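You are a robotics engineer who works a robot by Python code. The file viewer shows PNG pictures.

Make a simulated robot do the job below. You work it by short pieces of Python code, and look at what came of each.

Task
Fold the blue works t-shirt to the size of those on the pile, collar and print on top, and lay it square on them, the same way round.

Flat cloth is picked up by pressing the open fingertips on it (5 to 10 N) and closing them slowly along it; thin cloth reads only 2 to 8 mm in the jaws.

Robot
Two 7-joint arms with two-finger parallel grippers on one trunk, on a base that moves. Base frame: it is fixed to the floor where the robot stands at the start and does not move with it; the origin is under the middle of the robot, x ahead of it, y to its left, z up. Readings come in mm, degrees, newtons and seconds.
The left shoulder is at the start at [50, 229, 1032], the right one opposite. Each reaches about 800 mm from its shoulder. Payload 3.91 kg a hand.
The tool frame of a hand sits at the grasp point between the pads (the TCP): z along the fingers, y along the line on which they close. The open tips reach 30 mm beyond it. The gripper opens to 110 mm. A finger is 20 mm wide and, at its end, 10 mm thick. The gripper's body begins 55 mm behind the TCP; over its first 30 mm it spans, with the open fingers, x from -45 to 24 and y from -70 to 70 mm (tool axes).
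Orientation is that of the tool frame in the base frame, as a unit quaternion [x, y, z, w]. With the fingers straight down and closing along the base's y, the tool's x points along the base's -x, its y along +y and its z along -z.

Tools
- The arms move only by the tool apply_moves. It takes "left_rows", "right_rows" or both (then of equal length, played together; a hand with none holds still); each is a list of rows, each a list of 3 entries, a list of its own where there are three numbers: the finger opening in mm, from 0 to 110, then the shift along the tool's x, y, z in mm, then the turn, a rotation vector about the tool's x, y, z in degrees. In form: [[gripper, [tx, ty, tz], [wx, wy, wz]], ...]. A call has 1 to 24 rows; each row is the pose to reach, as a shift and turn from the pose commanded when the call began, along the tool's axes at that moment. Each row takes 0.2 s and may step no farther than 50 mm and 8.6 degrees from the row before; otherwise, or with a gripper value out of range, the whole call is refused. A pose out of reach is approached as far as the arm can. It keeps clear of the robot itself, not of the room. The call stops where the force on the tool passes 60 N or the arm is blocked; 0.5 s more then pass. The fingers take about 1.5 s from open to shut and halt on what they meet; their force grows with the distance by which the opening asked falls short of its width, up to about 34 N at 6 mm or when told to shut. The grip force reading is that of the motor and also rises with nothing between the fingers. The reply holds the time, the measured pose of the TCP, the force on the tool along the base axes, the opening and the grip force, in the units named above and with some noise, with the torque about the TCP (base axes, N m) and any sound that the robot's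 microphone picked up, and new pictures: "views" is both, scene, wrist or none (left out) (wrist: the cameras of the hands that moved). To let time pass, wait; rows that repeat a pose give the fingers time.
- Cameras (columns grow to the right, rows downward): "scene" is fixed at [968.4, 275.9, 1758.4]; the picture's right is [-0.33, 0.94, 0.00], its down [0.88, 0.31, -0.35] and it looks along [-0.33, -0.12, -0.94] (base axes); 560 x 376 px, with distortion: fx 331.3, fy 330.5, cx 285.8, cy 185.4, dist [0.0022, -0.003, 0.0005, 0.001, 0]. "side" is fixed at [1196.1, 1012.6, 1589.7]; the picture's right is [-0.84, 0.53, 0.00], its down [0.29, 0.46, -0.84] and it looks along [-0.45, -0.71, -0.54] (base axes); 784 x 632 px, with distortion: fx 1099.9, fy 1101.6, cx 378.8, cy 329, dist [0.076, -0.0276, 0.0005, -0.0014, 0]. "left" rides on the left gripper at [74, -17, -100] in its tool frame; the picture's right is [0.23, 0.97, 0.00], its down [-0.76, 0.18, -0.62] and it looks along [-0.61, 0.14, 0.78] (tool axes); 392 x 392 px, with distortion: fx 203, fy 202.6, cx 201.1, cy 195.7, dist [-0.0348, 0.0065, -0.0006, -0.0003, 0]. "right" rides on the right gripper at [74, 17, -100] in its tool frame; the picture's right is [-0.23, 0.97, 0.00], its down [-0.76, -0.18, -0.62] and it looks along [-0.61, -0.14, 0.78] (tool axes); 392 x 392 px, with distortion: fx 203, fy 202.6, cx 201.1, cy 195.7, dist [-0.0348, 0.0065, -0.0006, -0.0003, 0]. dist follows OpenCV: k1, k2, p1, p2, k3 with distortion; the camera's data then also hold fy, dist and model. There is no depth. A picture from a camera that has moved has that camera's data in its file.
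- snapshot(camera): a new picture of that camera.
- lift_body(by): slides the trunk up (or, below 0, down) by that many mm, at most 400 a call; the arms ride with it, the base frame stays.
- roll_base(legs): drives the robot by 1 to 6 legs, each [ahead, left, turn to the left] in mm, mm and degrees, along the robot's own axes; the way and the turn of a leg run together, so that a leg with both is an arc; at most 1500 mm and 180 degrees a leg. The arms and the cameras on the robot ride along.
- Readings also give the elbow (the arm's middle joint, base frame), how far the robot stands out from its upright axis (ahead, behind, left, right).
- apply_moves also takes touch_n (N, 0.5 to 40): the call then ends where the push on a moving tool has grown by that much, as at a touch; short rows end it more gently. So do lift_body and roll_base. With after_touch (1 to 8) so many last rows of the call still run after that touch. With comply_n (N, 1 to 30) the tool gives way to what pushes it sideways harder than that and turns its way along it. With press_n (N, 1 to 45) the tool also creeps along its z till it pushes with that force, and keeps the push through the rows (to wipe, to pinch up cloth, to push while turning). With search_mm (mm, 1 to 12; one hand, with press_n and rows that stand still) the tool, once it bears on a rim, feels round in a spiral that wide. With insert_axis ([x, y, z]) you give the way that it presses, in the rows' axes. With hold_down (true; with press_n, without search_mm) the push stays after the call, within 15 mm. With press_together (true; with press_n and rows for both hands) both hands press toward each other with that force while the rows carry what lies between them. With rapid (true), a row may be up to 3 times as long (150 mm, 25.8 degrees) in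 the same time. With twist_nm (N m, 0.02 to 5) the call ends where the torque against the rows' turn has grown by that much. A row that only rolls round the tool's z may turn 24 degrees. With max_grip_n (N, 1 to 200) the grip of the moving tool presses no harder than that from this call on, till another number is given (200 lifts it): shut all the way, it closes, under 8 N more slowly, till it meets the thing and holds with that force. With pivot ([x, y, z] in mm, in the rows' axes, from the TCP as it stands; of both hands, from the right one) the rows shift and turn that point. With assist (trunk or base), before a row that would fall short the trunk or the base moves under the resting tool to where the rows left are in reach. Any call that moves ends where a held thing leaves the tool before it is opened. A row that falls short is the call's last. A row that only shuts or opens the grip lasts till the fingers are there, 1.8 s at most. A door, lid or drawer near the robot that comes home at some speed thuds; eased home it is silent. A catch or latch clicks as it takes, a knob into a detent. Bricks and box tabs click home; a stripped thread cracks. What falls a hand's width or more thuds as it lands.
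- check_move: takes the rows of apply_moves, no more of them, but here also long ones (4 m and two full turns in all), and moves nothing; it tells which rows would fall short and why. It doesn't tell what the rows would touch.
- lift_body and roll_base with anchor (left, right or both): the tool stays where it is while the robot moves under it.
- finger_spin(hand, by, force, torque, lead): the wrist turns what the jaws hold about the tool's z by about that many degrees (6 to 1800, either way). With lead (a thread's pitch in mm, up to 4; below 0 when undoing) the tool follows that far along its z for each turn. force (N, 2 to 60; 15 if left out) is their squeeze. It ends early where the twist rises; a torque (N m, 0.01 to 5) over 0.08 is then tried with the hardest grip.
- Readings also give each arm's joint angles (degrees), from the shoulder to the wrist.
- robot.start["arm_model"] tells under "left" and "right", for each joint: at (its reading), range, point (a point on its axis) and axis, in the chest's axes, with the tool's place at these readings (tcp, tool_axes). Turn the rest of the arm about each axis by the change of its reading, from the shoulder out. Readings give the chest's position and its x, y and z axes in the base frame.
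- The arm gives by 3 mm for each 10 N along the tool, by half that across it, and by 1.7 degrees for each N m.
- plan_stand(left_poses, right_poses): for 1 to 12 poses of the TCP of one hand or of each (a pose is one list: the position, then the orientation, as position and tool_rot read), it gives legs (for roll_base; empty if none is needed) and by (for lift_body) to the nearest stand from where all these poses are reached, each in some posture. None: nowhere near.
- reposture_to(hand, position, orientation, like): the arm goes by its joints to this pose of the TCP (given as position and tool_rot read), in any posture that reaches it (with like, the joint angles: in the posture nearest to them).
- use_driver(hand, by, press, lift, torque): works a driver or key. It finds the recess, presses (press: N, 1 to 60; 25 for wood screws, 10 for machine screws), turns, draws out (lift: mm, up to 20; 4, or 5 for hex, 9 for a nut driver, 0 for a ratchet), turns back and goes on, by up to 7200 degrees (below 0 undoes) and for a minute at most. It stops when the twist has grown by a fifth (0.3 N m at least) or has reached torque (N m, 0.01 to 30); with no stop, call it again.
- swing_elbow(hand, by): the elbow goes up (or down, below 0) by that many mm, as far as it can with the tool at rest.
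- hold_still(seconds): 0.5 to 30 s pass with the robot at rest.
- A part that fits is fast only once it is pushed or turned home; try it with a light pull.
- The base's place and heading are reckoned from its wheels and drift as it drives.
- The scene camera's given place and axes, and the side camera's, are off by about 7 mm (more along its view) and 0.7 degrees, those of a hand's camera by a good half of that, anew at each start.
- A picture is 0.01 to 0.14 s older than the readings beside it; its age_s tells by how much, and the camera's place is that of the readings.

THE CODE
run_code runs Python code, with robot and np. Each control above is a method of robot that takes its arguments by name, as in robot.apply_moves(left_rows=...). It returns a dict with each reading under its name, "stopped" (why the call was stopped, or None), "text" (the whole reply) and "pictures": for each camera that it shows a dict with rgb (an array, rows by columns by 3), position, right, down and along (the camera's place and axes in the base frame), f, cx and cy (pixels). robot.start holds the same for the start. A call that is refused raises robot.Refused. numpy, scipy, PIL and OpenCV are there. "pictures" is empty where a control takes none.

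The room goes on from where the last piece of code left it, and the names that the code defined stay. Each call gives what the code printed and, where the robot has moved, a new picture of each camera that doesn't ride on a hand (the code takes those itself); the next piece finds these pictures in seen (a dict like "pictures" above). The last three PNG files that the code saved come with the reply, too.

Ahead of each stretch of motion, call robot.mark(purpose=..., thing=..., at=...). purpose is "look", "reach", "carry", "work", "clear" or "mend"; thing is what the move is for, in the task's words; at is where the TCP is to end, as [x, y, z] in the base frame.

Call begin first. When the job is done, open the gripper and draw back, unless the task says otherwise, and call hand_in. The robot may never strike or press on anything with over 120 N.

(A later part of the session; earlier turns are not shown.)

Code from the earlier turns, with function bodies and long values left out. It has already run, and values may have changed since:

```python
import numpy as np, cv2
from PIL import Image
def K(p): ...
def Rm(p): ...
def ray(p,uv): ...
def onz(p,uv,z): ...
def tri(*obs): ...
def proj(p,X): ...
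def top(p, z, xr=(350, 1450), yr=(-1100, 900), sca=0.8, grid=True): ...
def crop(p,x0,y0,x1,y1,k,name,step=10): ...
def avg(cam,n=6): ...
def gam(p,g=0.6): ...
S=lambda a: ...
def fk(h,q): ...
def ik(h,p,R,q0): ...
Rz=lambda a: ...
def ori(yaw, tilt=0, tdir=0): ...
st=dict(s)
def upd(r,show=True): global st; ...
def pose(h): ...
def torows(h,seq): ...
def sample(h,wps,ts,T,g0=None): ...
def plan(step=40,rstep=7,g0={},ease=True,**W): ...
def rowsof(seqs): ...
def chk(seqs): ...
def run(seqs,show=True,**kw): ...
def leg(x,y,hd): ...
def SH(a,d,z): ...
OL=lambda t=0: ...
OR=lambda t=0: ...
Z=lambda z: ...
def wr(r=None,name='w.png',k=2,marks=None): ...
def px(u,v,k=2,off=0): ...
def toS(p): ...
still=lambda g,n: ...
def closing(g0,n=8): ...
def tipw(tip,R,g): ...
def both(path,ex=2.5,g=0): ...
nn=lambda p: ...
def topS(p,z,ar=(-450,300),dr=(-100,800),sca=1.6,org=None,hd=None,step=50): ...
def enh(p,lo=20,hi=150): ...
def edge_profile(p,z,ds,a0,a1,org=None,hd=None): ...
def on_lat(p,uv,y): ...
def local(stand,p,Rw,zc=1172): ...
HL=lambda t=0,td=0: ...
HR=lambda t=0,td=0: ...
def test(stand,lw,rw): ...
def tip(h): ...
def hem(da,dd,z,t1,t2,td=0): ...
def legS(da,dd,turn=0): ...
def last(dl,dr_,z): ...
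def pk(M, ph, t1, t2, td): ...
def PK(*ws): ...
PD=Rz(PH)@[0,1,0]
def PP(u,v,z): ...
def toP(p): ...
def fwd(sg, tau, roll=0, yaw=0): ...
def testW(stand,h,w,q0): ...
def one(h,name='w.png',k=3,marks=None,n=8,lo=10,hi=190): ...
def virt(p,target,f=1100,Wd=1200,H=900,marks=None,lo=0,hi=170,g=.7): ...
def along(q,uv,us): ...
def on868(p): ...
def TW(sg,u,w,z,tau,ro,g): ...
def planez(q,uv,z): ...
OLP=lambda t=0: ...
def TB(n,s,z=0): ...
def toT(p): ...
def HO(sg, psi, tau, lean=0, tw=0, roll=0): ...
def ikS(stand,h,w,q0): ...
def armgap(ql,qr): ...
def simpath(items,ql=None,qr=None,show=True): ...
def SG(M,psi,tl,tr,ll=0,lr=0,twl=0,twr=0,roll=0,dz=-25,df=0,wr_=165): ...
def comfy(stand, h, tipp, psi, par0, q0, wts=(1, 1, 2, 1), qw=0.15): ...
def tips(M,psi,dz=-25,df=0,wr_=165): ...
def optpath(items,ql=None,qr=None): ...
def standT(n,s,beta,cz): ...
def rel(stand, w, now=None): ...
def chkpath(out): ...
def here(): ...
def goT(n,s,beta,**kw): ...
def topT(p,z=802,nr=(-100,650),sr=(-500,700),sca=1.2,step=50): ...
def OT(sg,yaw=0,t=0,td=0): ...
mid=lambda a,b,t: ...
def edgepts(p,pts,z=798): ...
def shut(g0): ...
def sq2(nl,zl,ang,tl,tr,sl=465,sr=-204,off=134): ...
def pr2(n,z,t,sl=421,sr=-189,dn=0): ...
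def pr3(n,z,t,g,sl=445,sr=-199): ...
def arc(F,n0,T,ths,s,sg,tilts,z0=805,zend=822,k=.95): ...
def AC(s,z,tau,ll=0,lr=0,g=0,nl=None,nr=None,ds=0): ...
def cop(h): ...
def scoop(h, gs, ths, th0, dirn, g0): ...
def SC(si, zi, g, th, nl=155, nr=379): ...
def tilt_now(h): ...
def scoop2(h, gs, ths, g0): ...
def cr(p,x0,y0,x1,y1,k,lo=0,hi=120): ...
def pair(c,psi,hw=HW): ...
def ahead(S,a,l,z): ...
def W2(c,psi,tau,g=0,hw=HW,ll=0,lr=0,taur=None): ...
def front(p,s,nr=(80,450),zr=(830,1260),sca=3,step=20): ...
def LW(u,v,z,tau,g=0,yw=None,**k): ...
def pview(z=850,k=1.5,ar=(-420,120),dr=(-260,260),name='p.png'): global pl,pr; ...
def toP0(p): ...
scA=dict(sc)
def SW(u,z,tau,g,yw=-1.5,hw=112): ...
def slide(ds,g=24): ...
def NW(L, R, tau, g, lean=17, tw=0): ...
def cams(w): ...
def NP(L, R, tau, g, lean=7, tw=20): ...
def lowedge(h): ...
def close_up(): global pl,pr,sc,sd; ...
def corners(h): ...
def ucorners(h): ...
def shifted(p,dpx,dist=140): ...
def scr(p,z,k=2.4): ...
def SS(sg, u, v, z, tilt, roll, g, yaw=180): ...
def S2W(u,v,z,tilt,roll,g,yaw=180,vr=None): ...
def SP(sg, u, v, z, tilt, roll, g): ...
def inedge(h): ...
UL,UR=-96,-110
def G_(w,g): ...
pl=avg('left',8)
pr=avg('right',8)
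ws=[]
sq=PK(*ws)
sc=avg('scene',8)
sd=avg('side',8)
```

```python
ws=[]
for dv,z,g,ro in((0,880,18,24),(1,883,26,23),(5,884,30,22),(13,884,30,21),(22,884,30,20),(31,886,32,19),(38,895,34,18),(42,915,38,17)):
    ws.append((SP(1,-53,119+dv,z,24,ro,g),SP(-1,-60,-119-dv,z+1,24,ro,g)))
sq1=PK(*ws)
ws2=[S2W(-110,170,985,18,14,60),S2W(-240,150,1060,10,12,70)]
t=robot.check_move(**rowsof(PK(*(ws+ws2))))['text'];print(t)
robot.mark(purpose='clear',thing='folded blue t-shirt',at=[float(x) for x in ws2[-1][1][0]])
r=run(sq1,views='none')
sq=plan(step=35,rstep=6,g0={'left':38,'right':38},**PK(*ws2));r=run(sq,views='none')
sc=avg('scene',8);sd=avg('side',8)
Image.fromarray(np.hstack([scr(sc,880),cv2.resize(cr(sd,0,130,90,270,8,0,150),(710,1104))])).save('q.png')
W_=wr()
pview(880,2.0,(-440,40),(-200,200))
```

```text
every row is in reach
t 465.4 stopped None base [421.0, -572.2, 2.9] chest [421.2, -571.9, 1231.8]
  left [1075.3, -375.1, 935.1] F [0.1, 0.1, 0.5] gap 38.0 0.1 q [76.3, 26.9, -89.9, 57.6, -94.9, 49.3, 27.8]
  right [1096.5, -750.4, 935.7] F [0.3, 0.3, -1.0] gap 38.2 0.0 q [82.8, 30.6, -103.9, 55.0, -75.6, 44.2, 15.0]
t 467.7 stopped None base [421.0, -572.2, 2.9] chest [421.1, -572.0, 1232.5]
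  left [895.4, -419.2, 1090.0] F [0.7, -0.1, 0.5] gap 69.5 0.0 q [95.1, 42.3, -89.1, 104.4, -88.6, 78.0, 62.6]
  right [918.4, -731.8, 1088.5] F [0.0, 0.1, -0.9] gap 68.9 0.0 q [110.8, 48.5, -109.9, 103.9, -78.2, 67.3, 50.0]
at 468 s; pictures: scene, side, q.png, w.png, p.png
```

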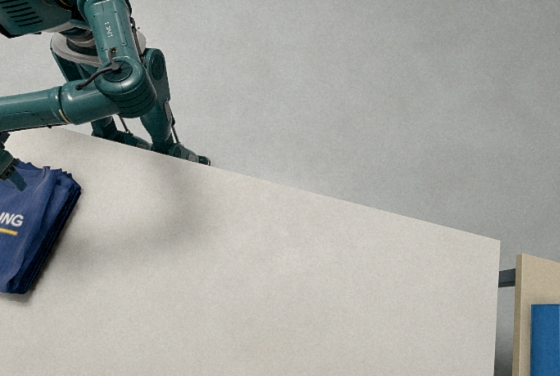

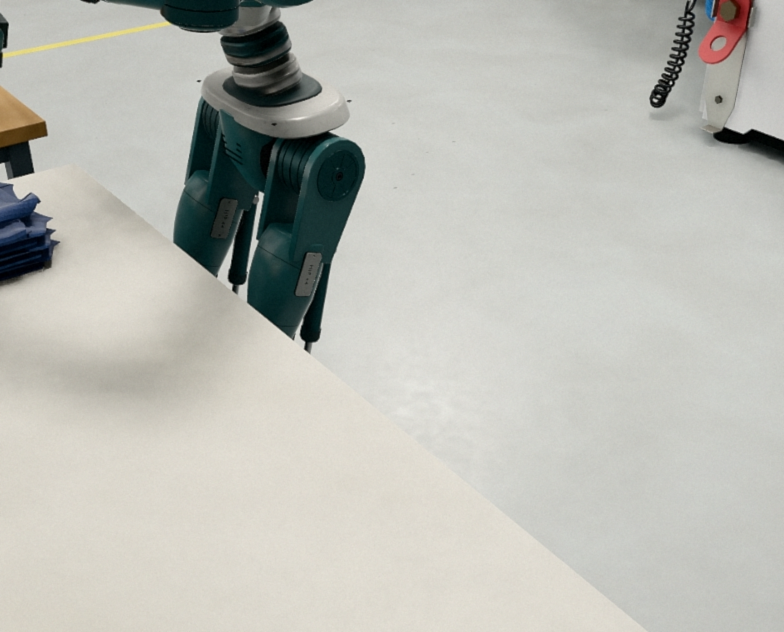

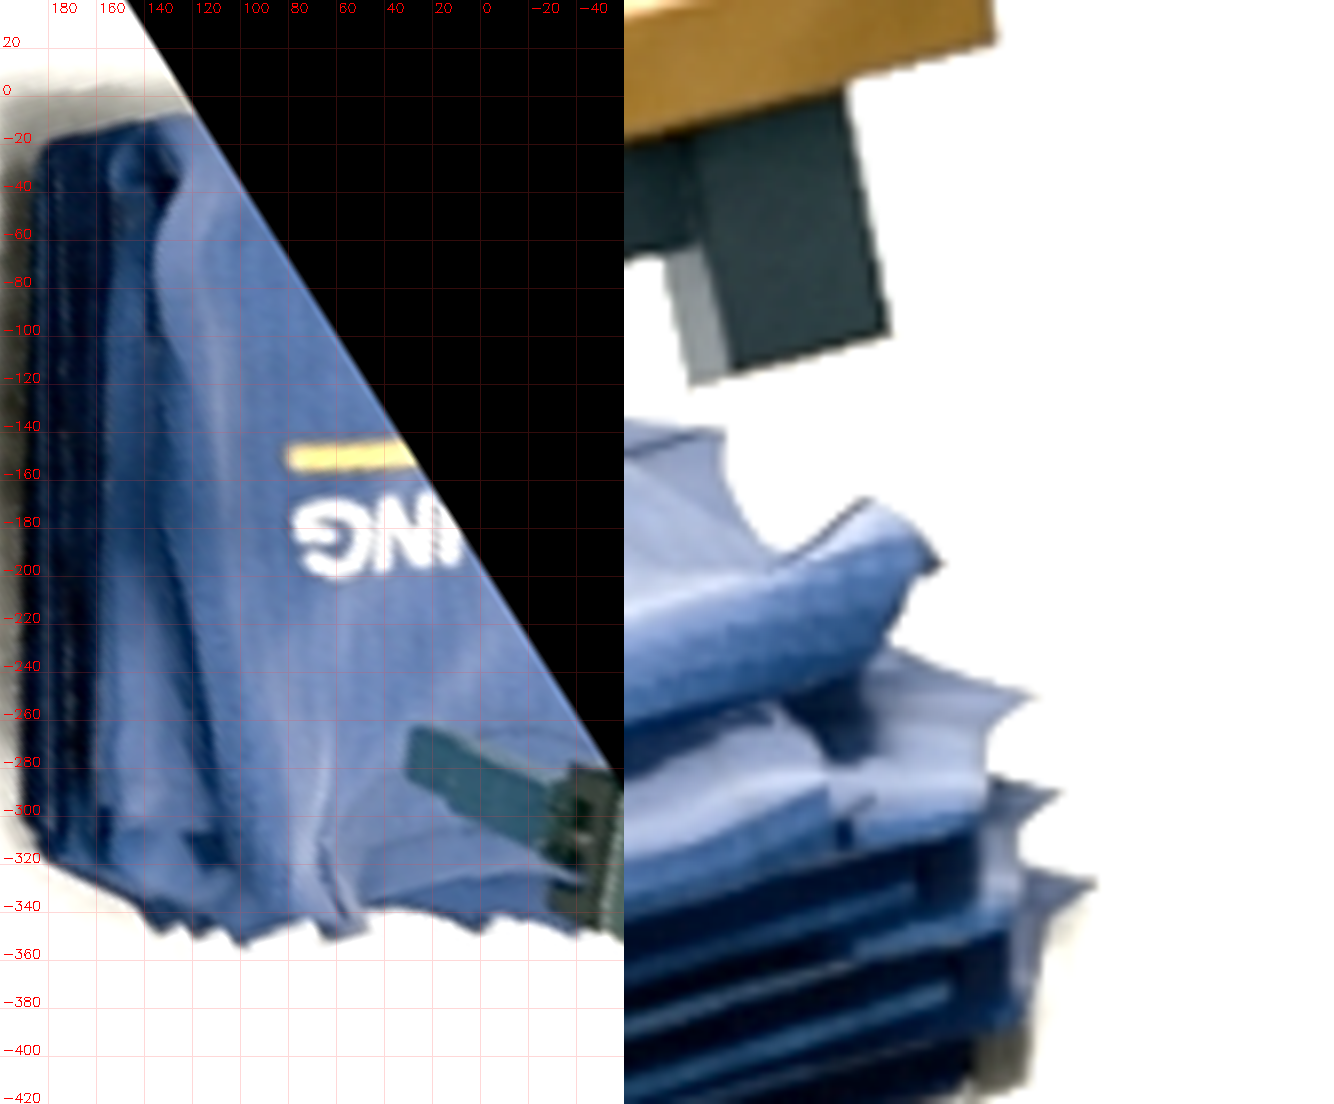

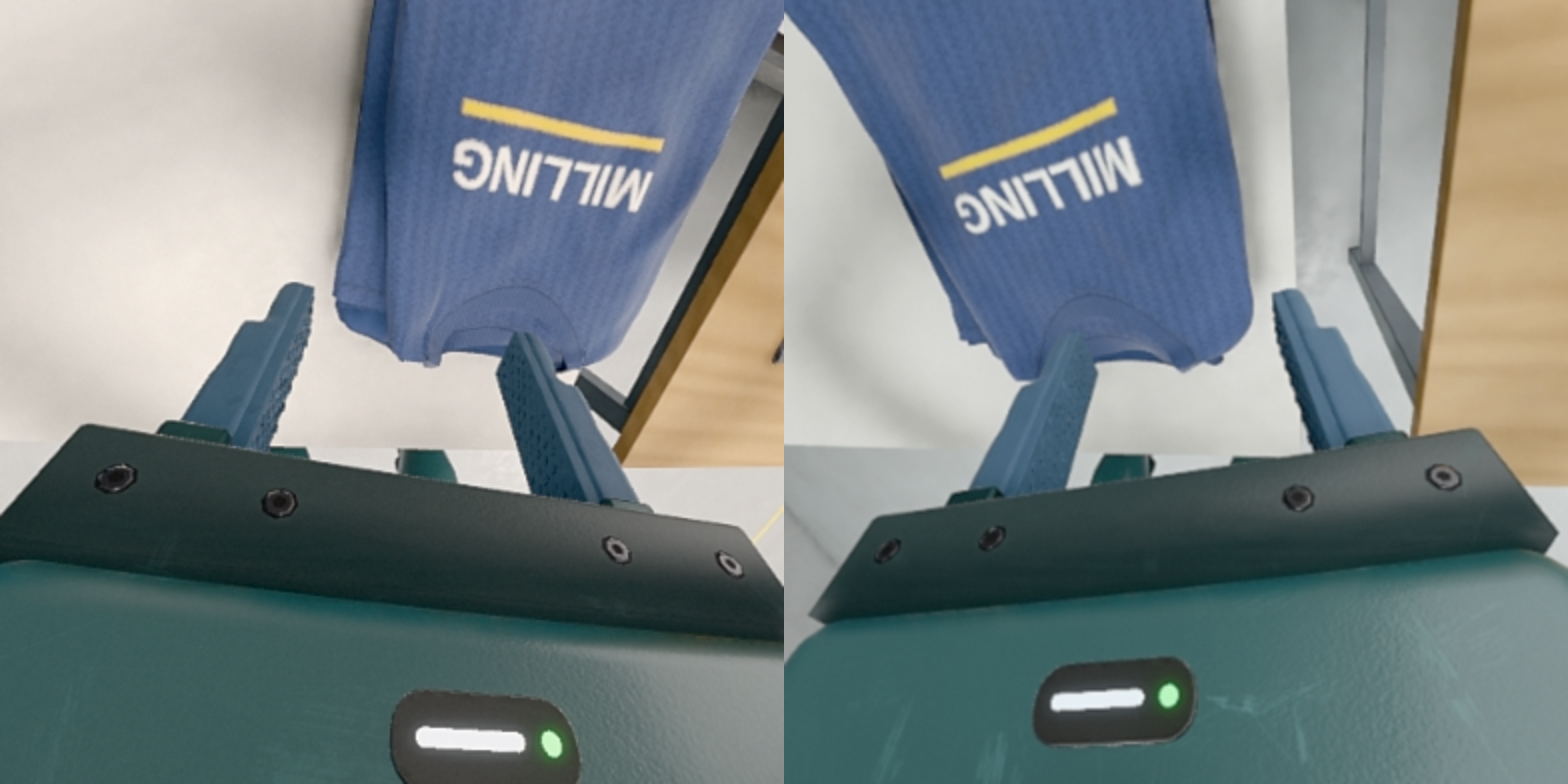

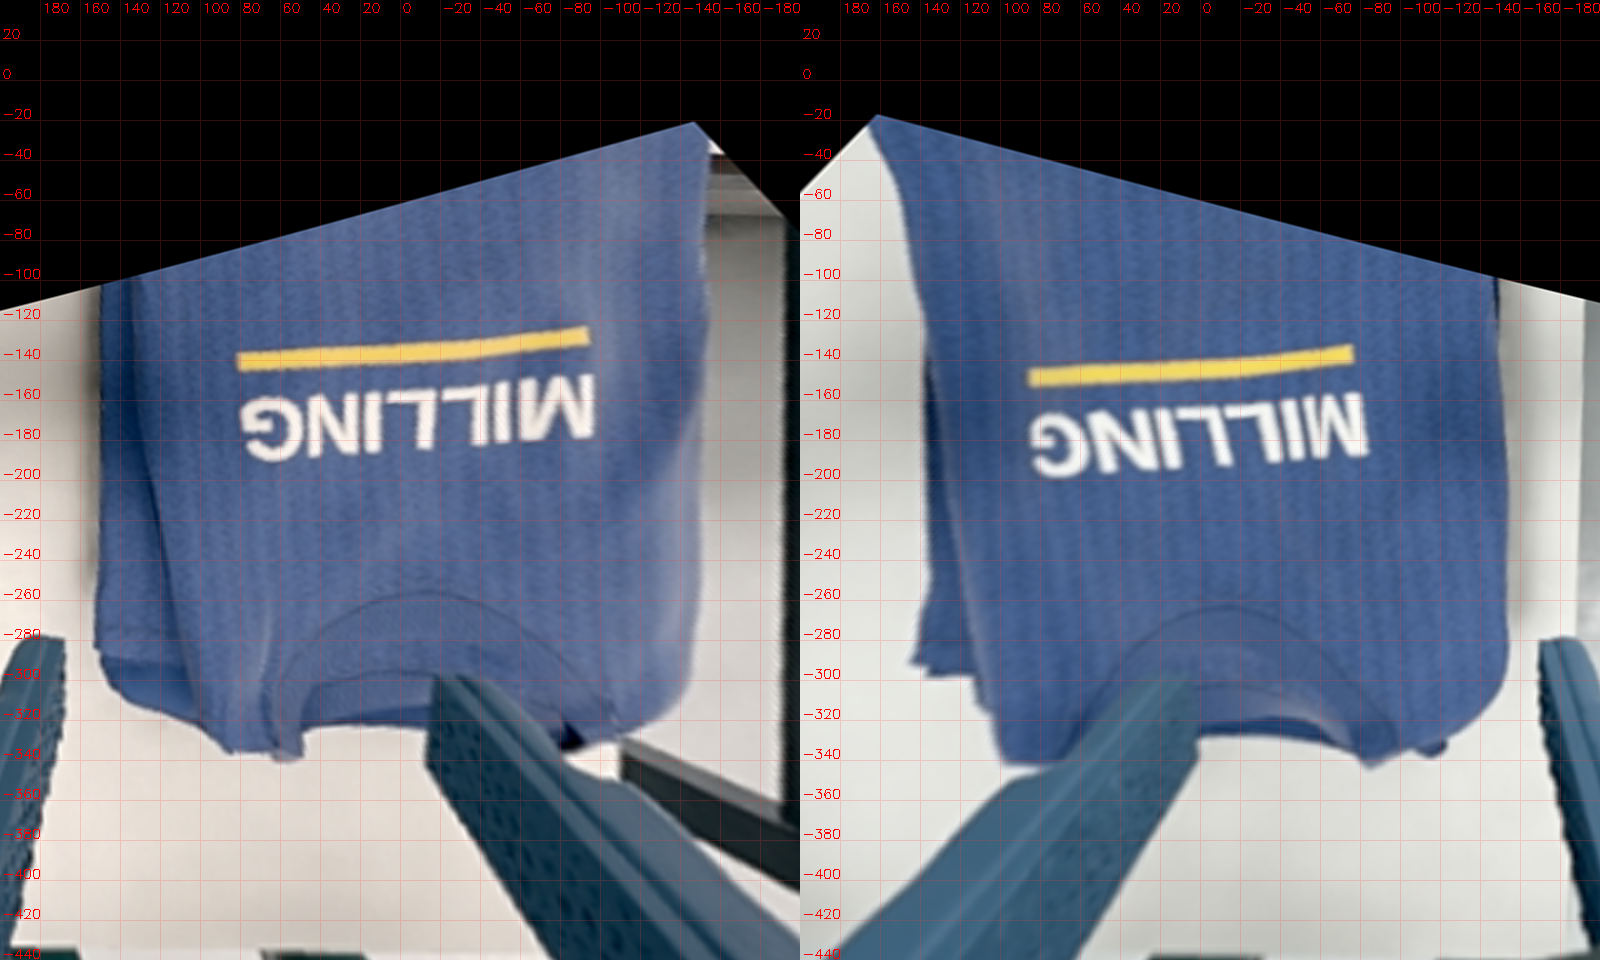

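```python
pl=avg('left',12);pr=avg('right',12);sc=avg('scene',12);sd=avg('side',12)
crop(enh(pl,20,190),155,100,345,200,8,'a.png',10);crop(enh(pr,20,190),60,100,250,200,8,'b.png',10)
crop(enh(sc,0,150),0,150,100,305,9,'c.png',10)
```

```text
at 468 s; pictures: a.png, b.png, c.png
```

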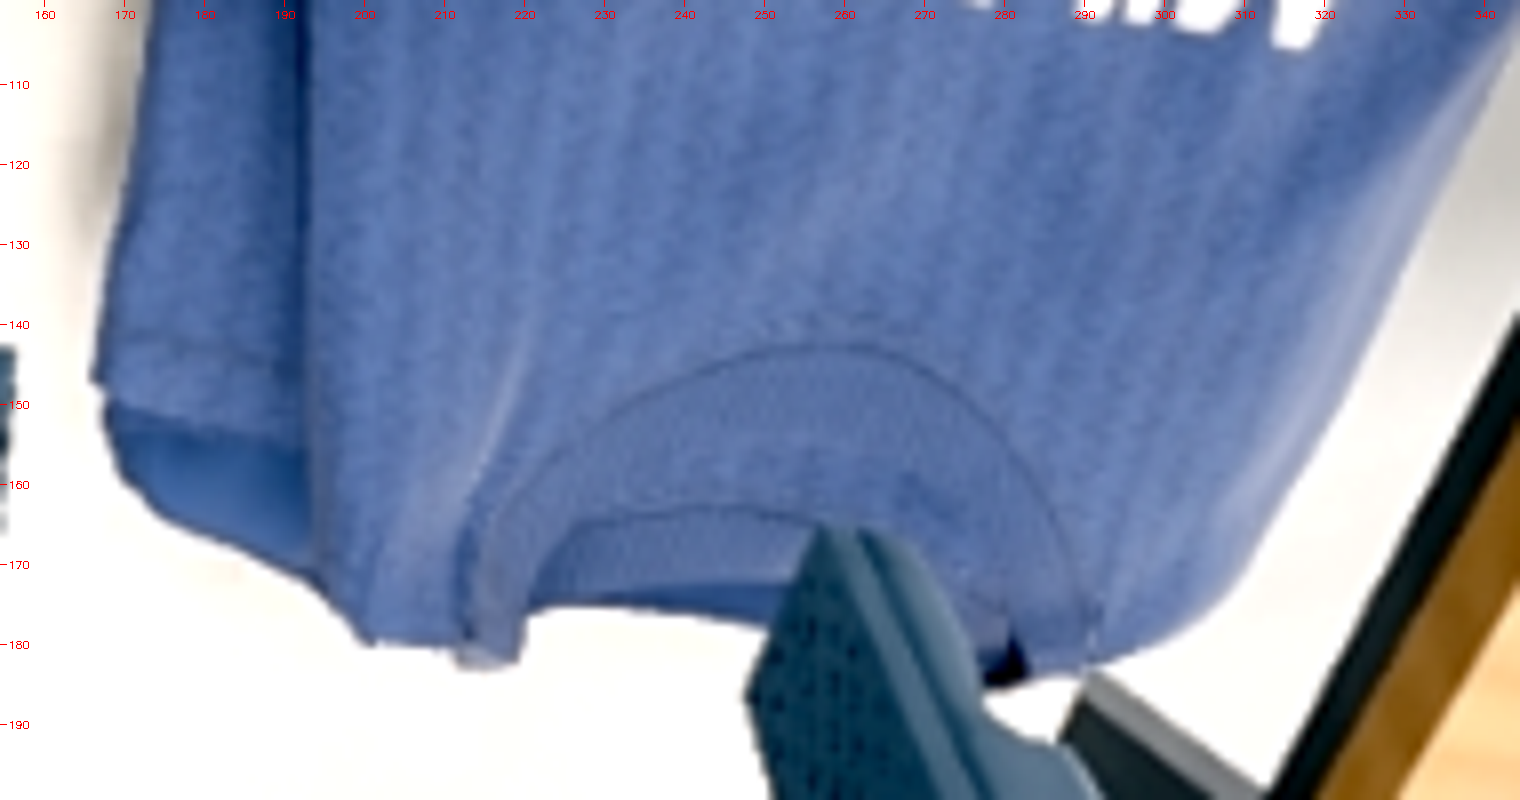

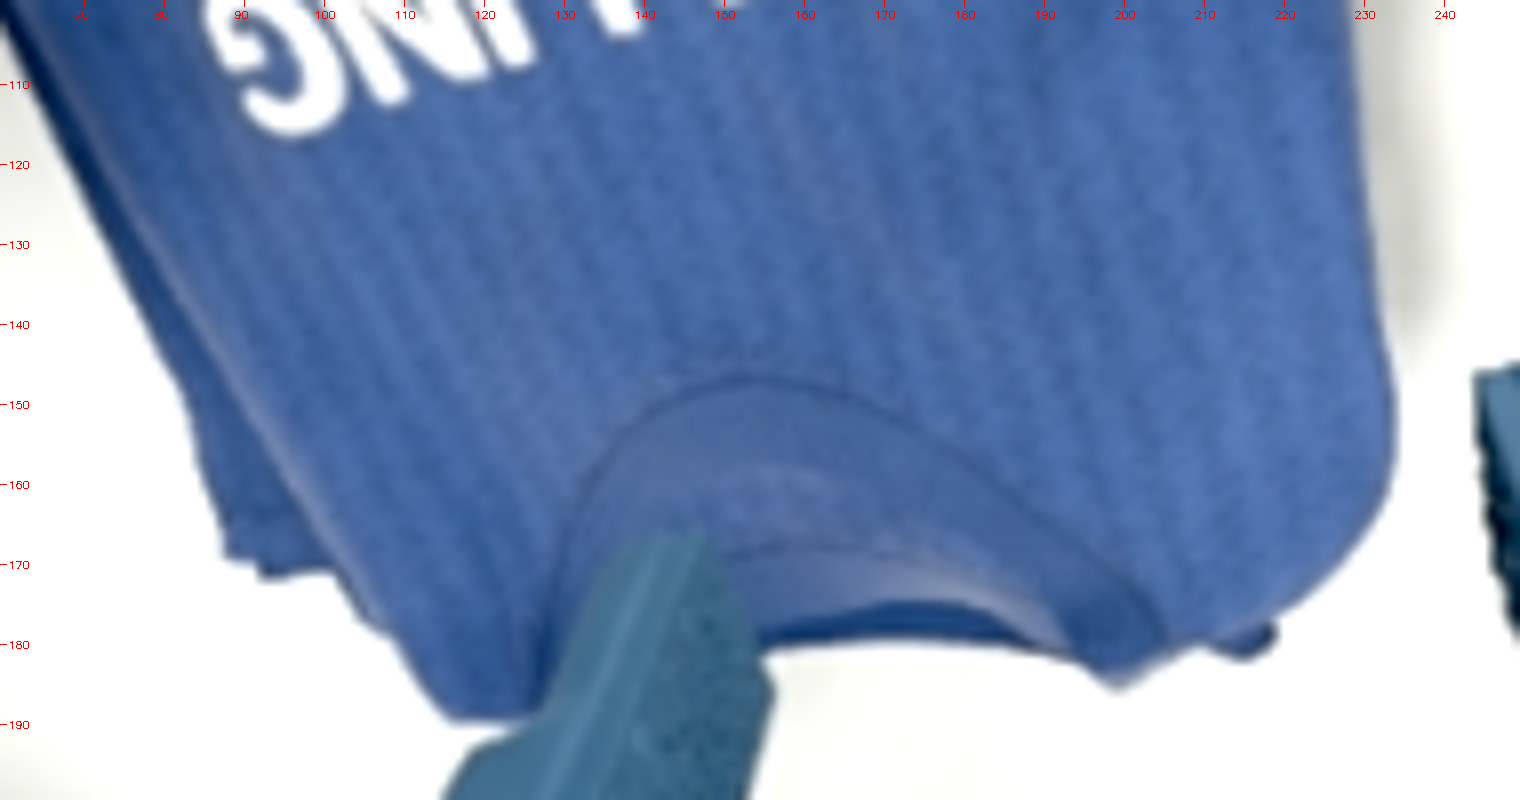

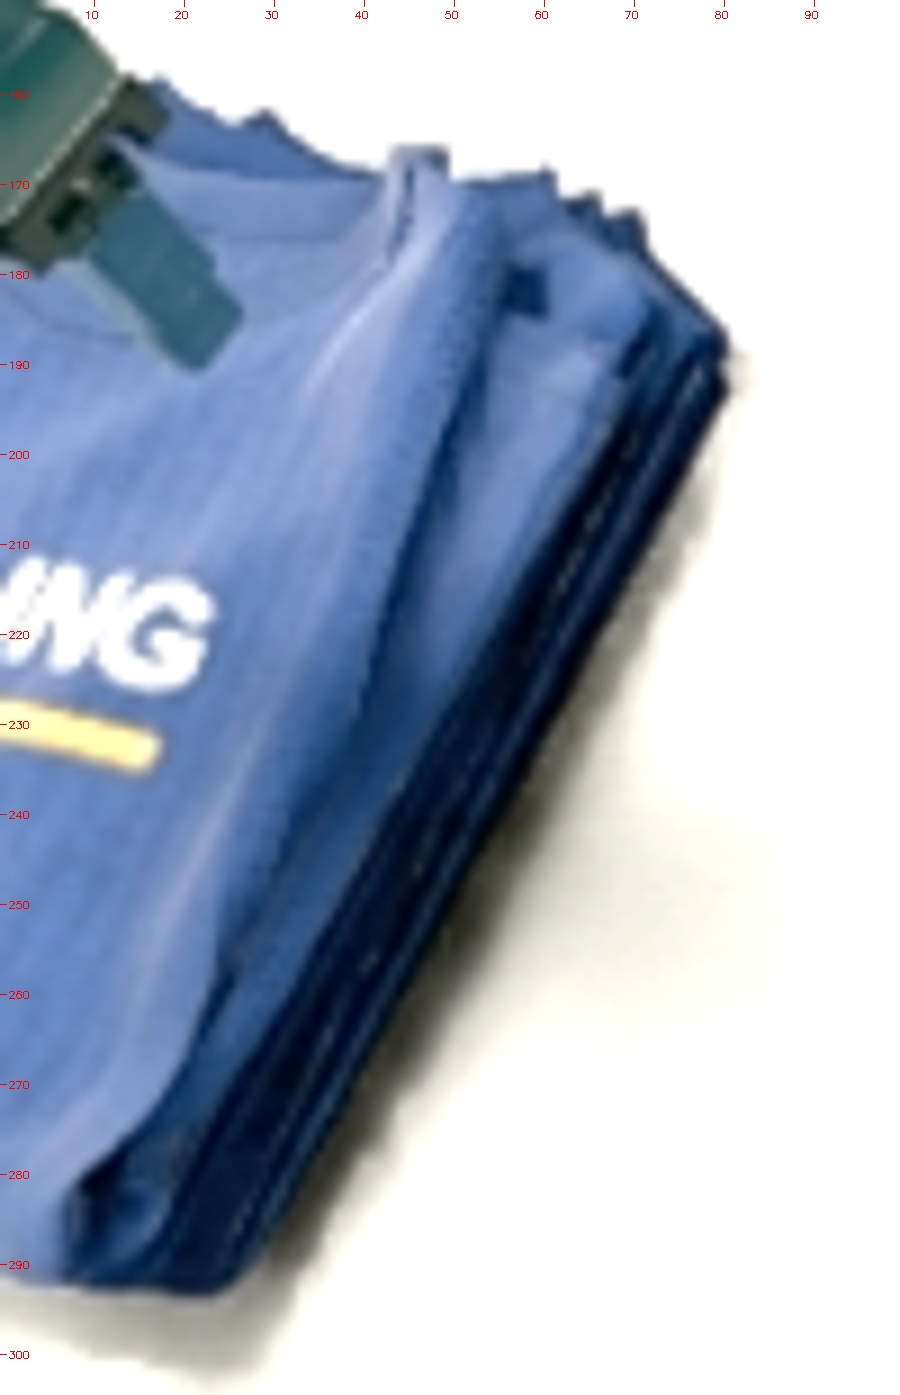

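```python
scB=dict(sc,position=scA['position'])
for nm,obs in(('bar G',((pl,(231.5,53)),(pr,(79.5,87)),(scB,(17,233)))),('bar M',((pl,(331,72)),(pr,(165,52)))),('apex',((pl,(257,142.5)),(pr,(155,147)))),
              ('shoulder G',((pl,(200,180)),(pr,(116,189.5)))),('neck G',((pl,(219,182)),(scB,(43,166)))),('hem G',((pl,(166,147)),(pr,(88,169)))),('neck M',((pl,(280,185)),(pr,(199,185.5))))):
    x,e=tri(*obs);print(nm,toP(x).round(),np.round(e,1))
print('far G',toP(onz(scB,(3,292),880)).round(),'pile far',toP(onz(scB,(14,292.5),845)).round())
print('M side',[toP(onz(pr,uv,875)).round() for uv in((213,2),(222,50),(228,100),(234,152))])
print('G side',[toP(onz(pl,uv,862)).round() for uv in((188,2),(180,50),(174,100),(166,147))])
print('pile sides',toP(onz(pl,(168,155),850)).round(),toP(onz(pr,(219,178),850)).round())
```

```text
bar G [-148.   83.  883.] [6.2 2.4 3.9]
bar M [-135.  -80.  894.] [4.6 4.6]
apex [-264.  -11.  865.] [4.2 4.2]
shoulder G [-335.   91.  888.] [2.1 2.1]
neck G [-346.   44.  871.] [4. 4.]
hem G [-289.  153.  871.] [3.5 3.5]
neck M [-339.  -84.  882.] [4.1 4.1]
far G [ -7. 127. 880.] pile far [ -8. 128. 845.]
M side [array([-101., -148.,  875.]), array([-152., -152.,  875.]), array([-213., -152.,  875.]), array([-291., -151.,  875.])]
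G side [array([-98., 146., 862.]), array([-151.,  148.,  862.]), array([-215.,  148.,  862.]), array([-288.,  152.,  862.])]
pile sides [-306.  146.  850.] [-346. -114.  850.]
at 468 s; pictures: none, as the robot has not moved
```

```python
wl=[SP(1,-300,100,965,8,22,44),SP(1,-319,80,905,6,30,36),SP(1,-319,79,884,6,30,36)]
sq=plan(step=30,rstep=6,g0={'left':70},left=wl);chk(sq)
robot.mark(purpose='reach',thing='left shoulder of the folded blue t-shirt',at=[float(x) for x in sq['left'][-1][0]])
r=run(sq,views='none')
print(inedge('left'))
sc=avg('scene',8);sd=avg('side',8)
Image.fromarray(np.hstack([cr(sc,0,140,100,310,6,0,170),cr(sd,0,160,90,245,12,0,150)])).save('q.png')
W_=wr()
```

```text
9 rows: every row is in reach
t 470.1 stopped None base [421.0, -572.2, 2.9] chest [421.2, -571.9, 1232.5]
  left [823.5, -471.3, 900.6] F [0.1, -0.1, 0.4] gap 34.9 0.1 q [69.0, 45.3, -96.5, 110.4, -105.4, 46.0, 64.4]
  right [918.2, -731.1, 1087.9] F [0.0, 0.0, -0.9] gap 68.9 0.0 q [110.7, 48.4, -109.9, 103.8, -78.1, 67.3, 50.0]
[-318.9   80.5  883.2]
at 470 s; pictures: scene, side, q.png, w.png
```

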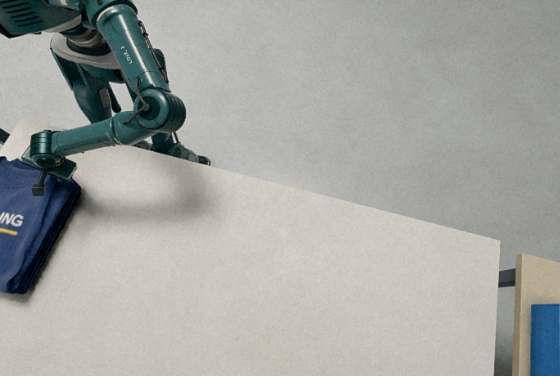

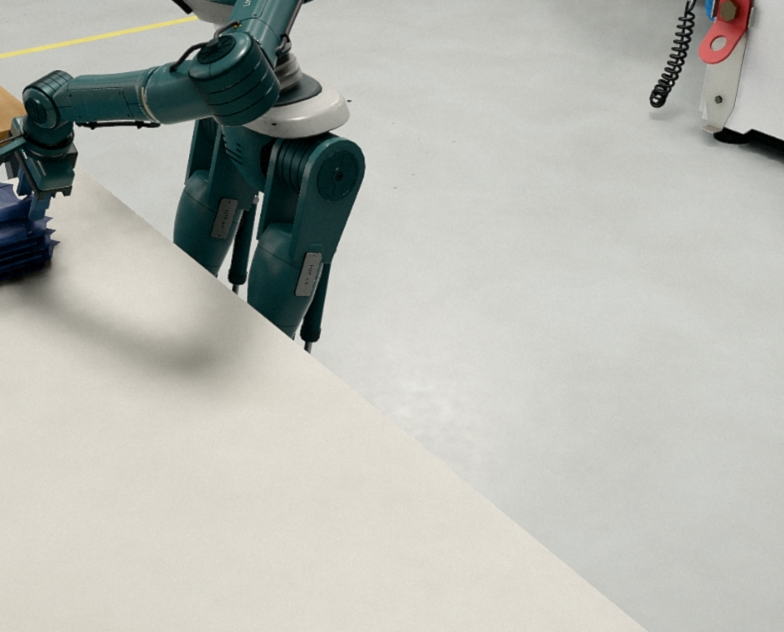

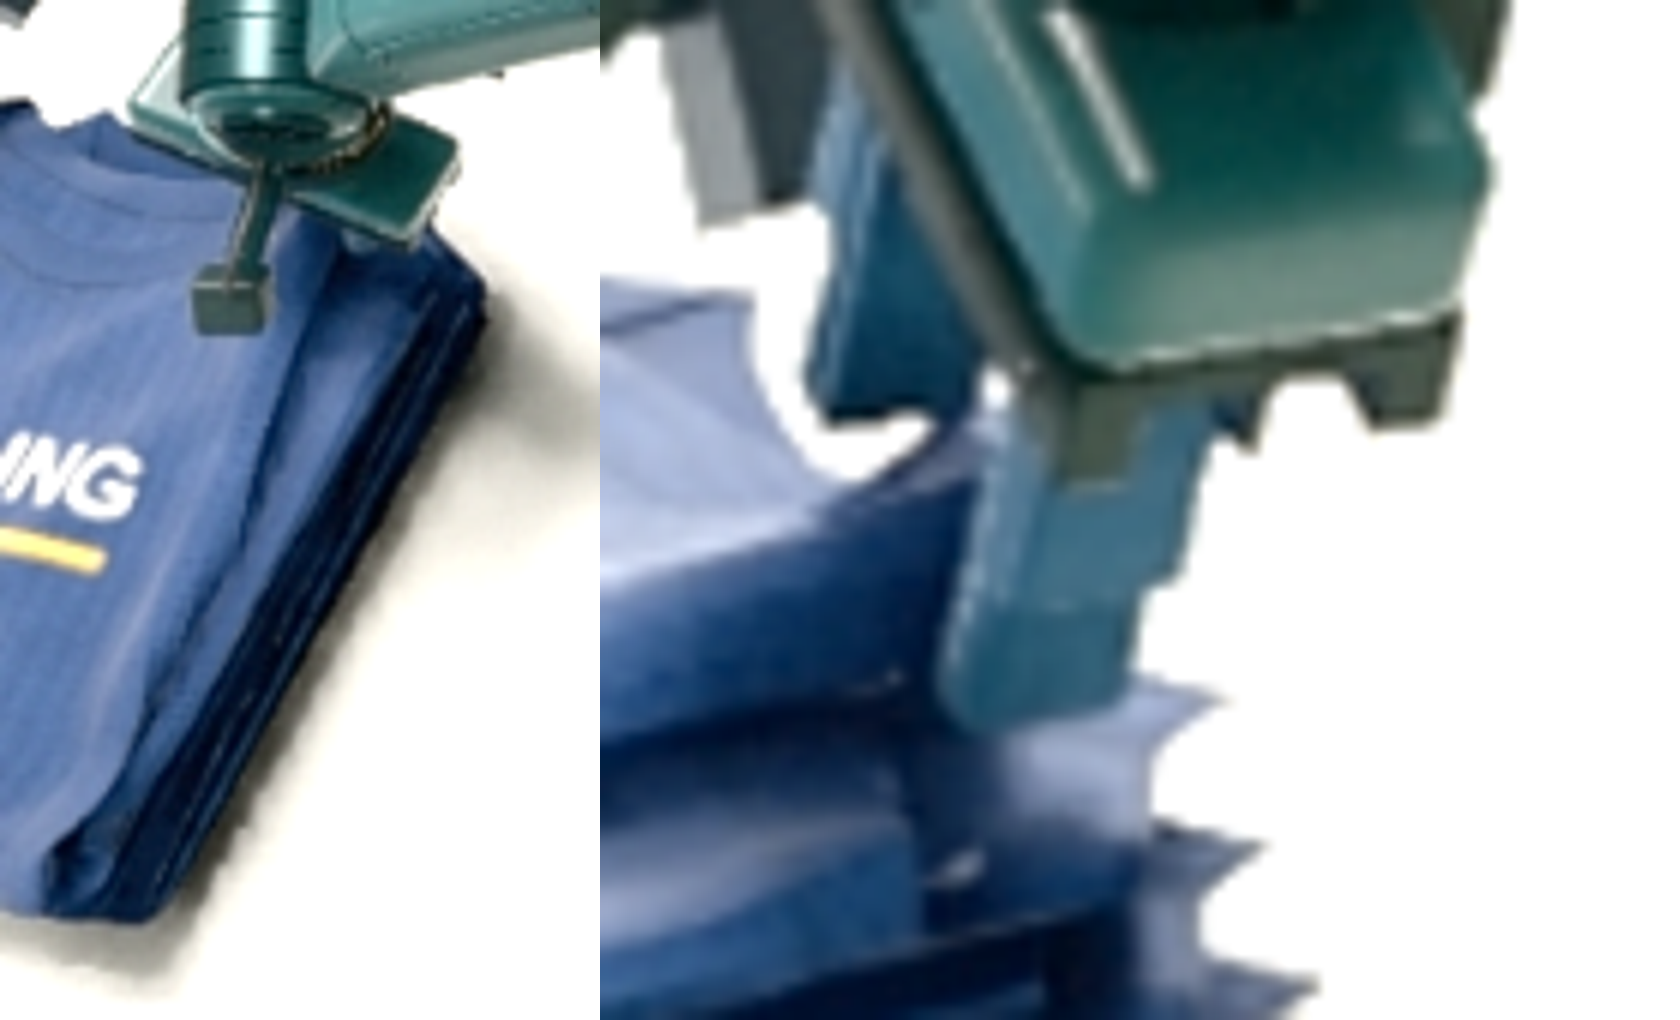

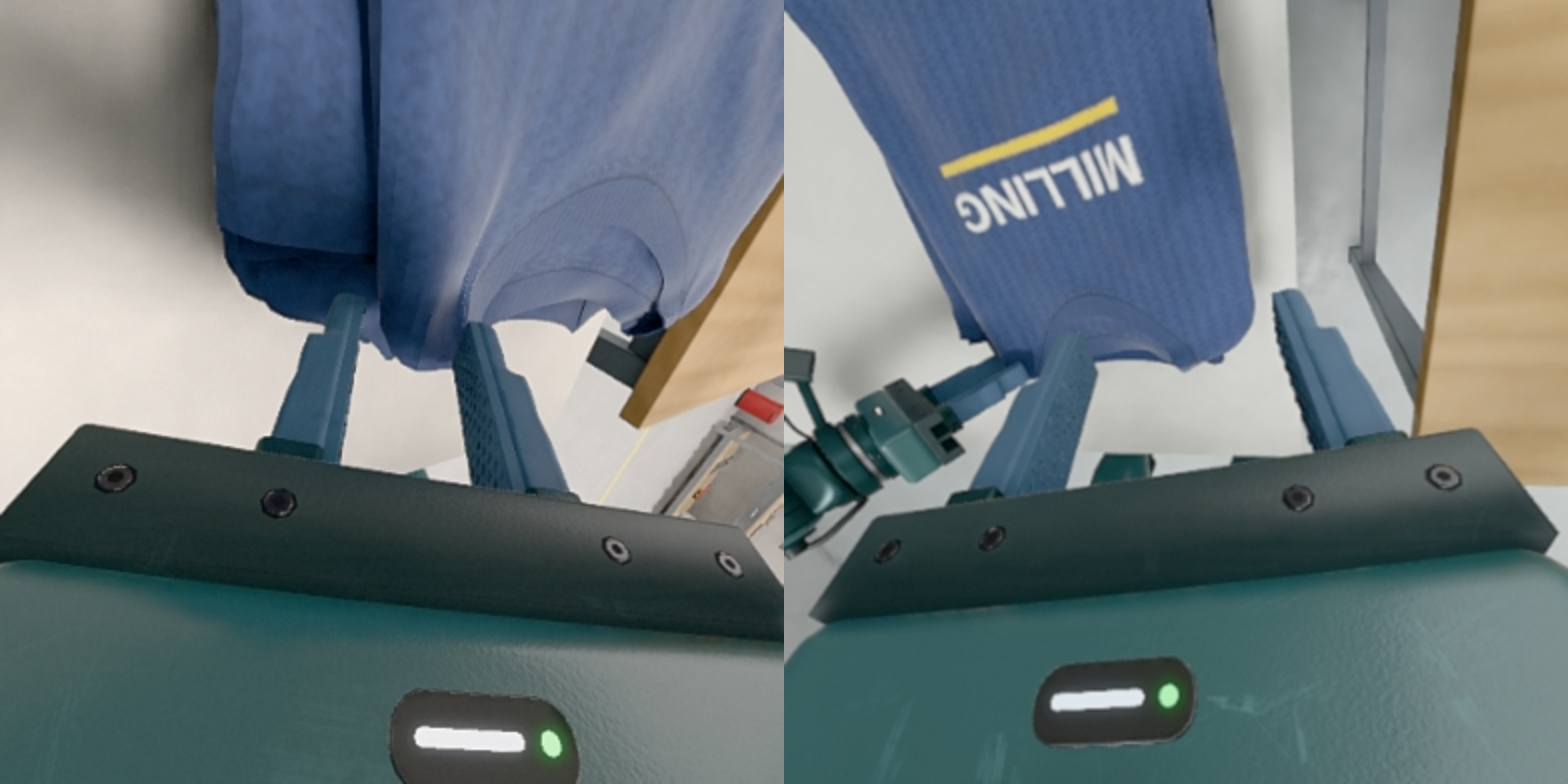

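```python
wl=[G_(SP(1,-319,v,z,6,30,g),gc) for v,z,g,gc in((79,878,28,28),(79,874,21,21),(79,871,14,14),(80,868.5,7,6),(80,868,5,0),(80,868,5,0),(80,868,5,0))]
robot.mark(purpose='reach',thing='left shoulder of the folded blue t-shirt',at=[float(x) for x in wl[-1][0]])
r=run(dict(left=wl),views='none')
wl=[G_(SP(1,u,v,z,6,ro,5),0) for u,v,z,ro in((-319,82,872,31),(-320,88,876,33),(-321,96,878,35),(-322,104,878,37),(-323,111,876,39),(-323,114,874,40))]
robot.mark(purpose='work',thing='left shoulder of the folded blue t-shirt',at=[float(x) for x in wl[-1][0]])
r=run(dict(left=wl),views='none')
print(inedge('left'))
sc=avg('scene',8);sd=avg('side',8)
Image.fromarray(np.hstack([cr(sc,0,140,100,310,6,0,170),cr(sd,0,160,90,245,12,0,150)])).save('q.png')
W_=wr()
pview(880,2.0,(-440,40),(-200,200))
```

```text
t 472.2 stopped None base [421.0, -572.2, 2.9] chest [421.2, -571.9, 1232.4]
  left [824.0, -484.9, 893.1] F [0.3, 0.1, 0.8] gap 3.2 34.1 q [68.7, 42.8, -97.7, 109.0, -106.6, 44.6, 66.8]
  right [918.2, -731.1, 1087.9] F [0.0, 0.1, -0.9] gap 68.9 0.1 q [110.7, 48.4, -109.9, 103.8, -78.1, 67.3, 50.0]
t 473.8 stopped None base [421.0, -572.2, 2.9] chest [421.2, -572.0, 1232.4]
  left [816.6, -446.8, 894.3] F [0.6, -0.6, 0.4] gap 3.2 34.4 q [64.1, 52.9, -95.3, 109.4, -91.5, 35.2, 45.4]
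  right [918.2, -731.2, 1087.8] F [0.0, 0.2, -0.9] gap 68.9 0.1 q [110.7, 48.4, -109.9, 103.8, -78.1, 67.3, 50.0]
[-323.2  115.   872.4]
at 474 s; pictures: scene, side, q.png, w.png, p.png
```

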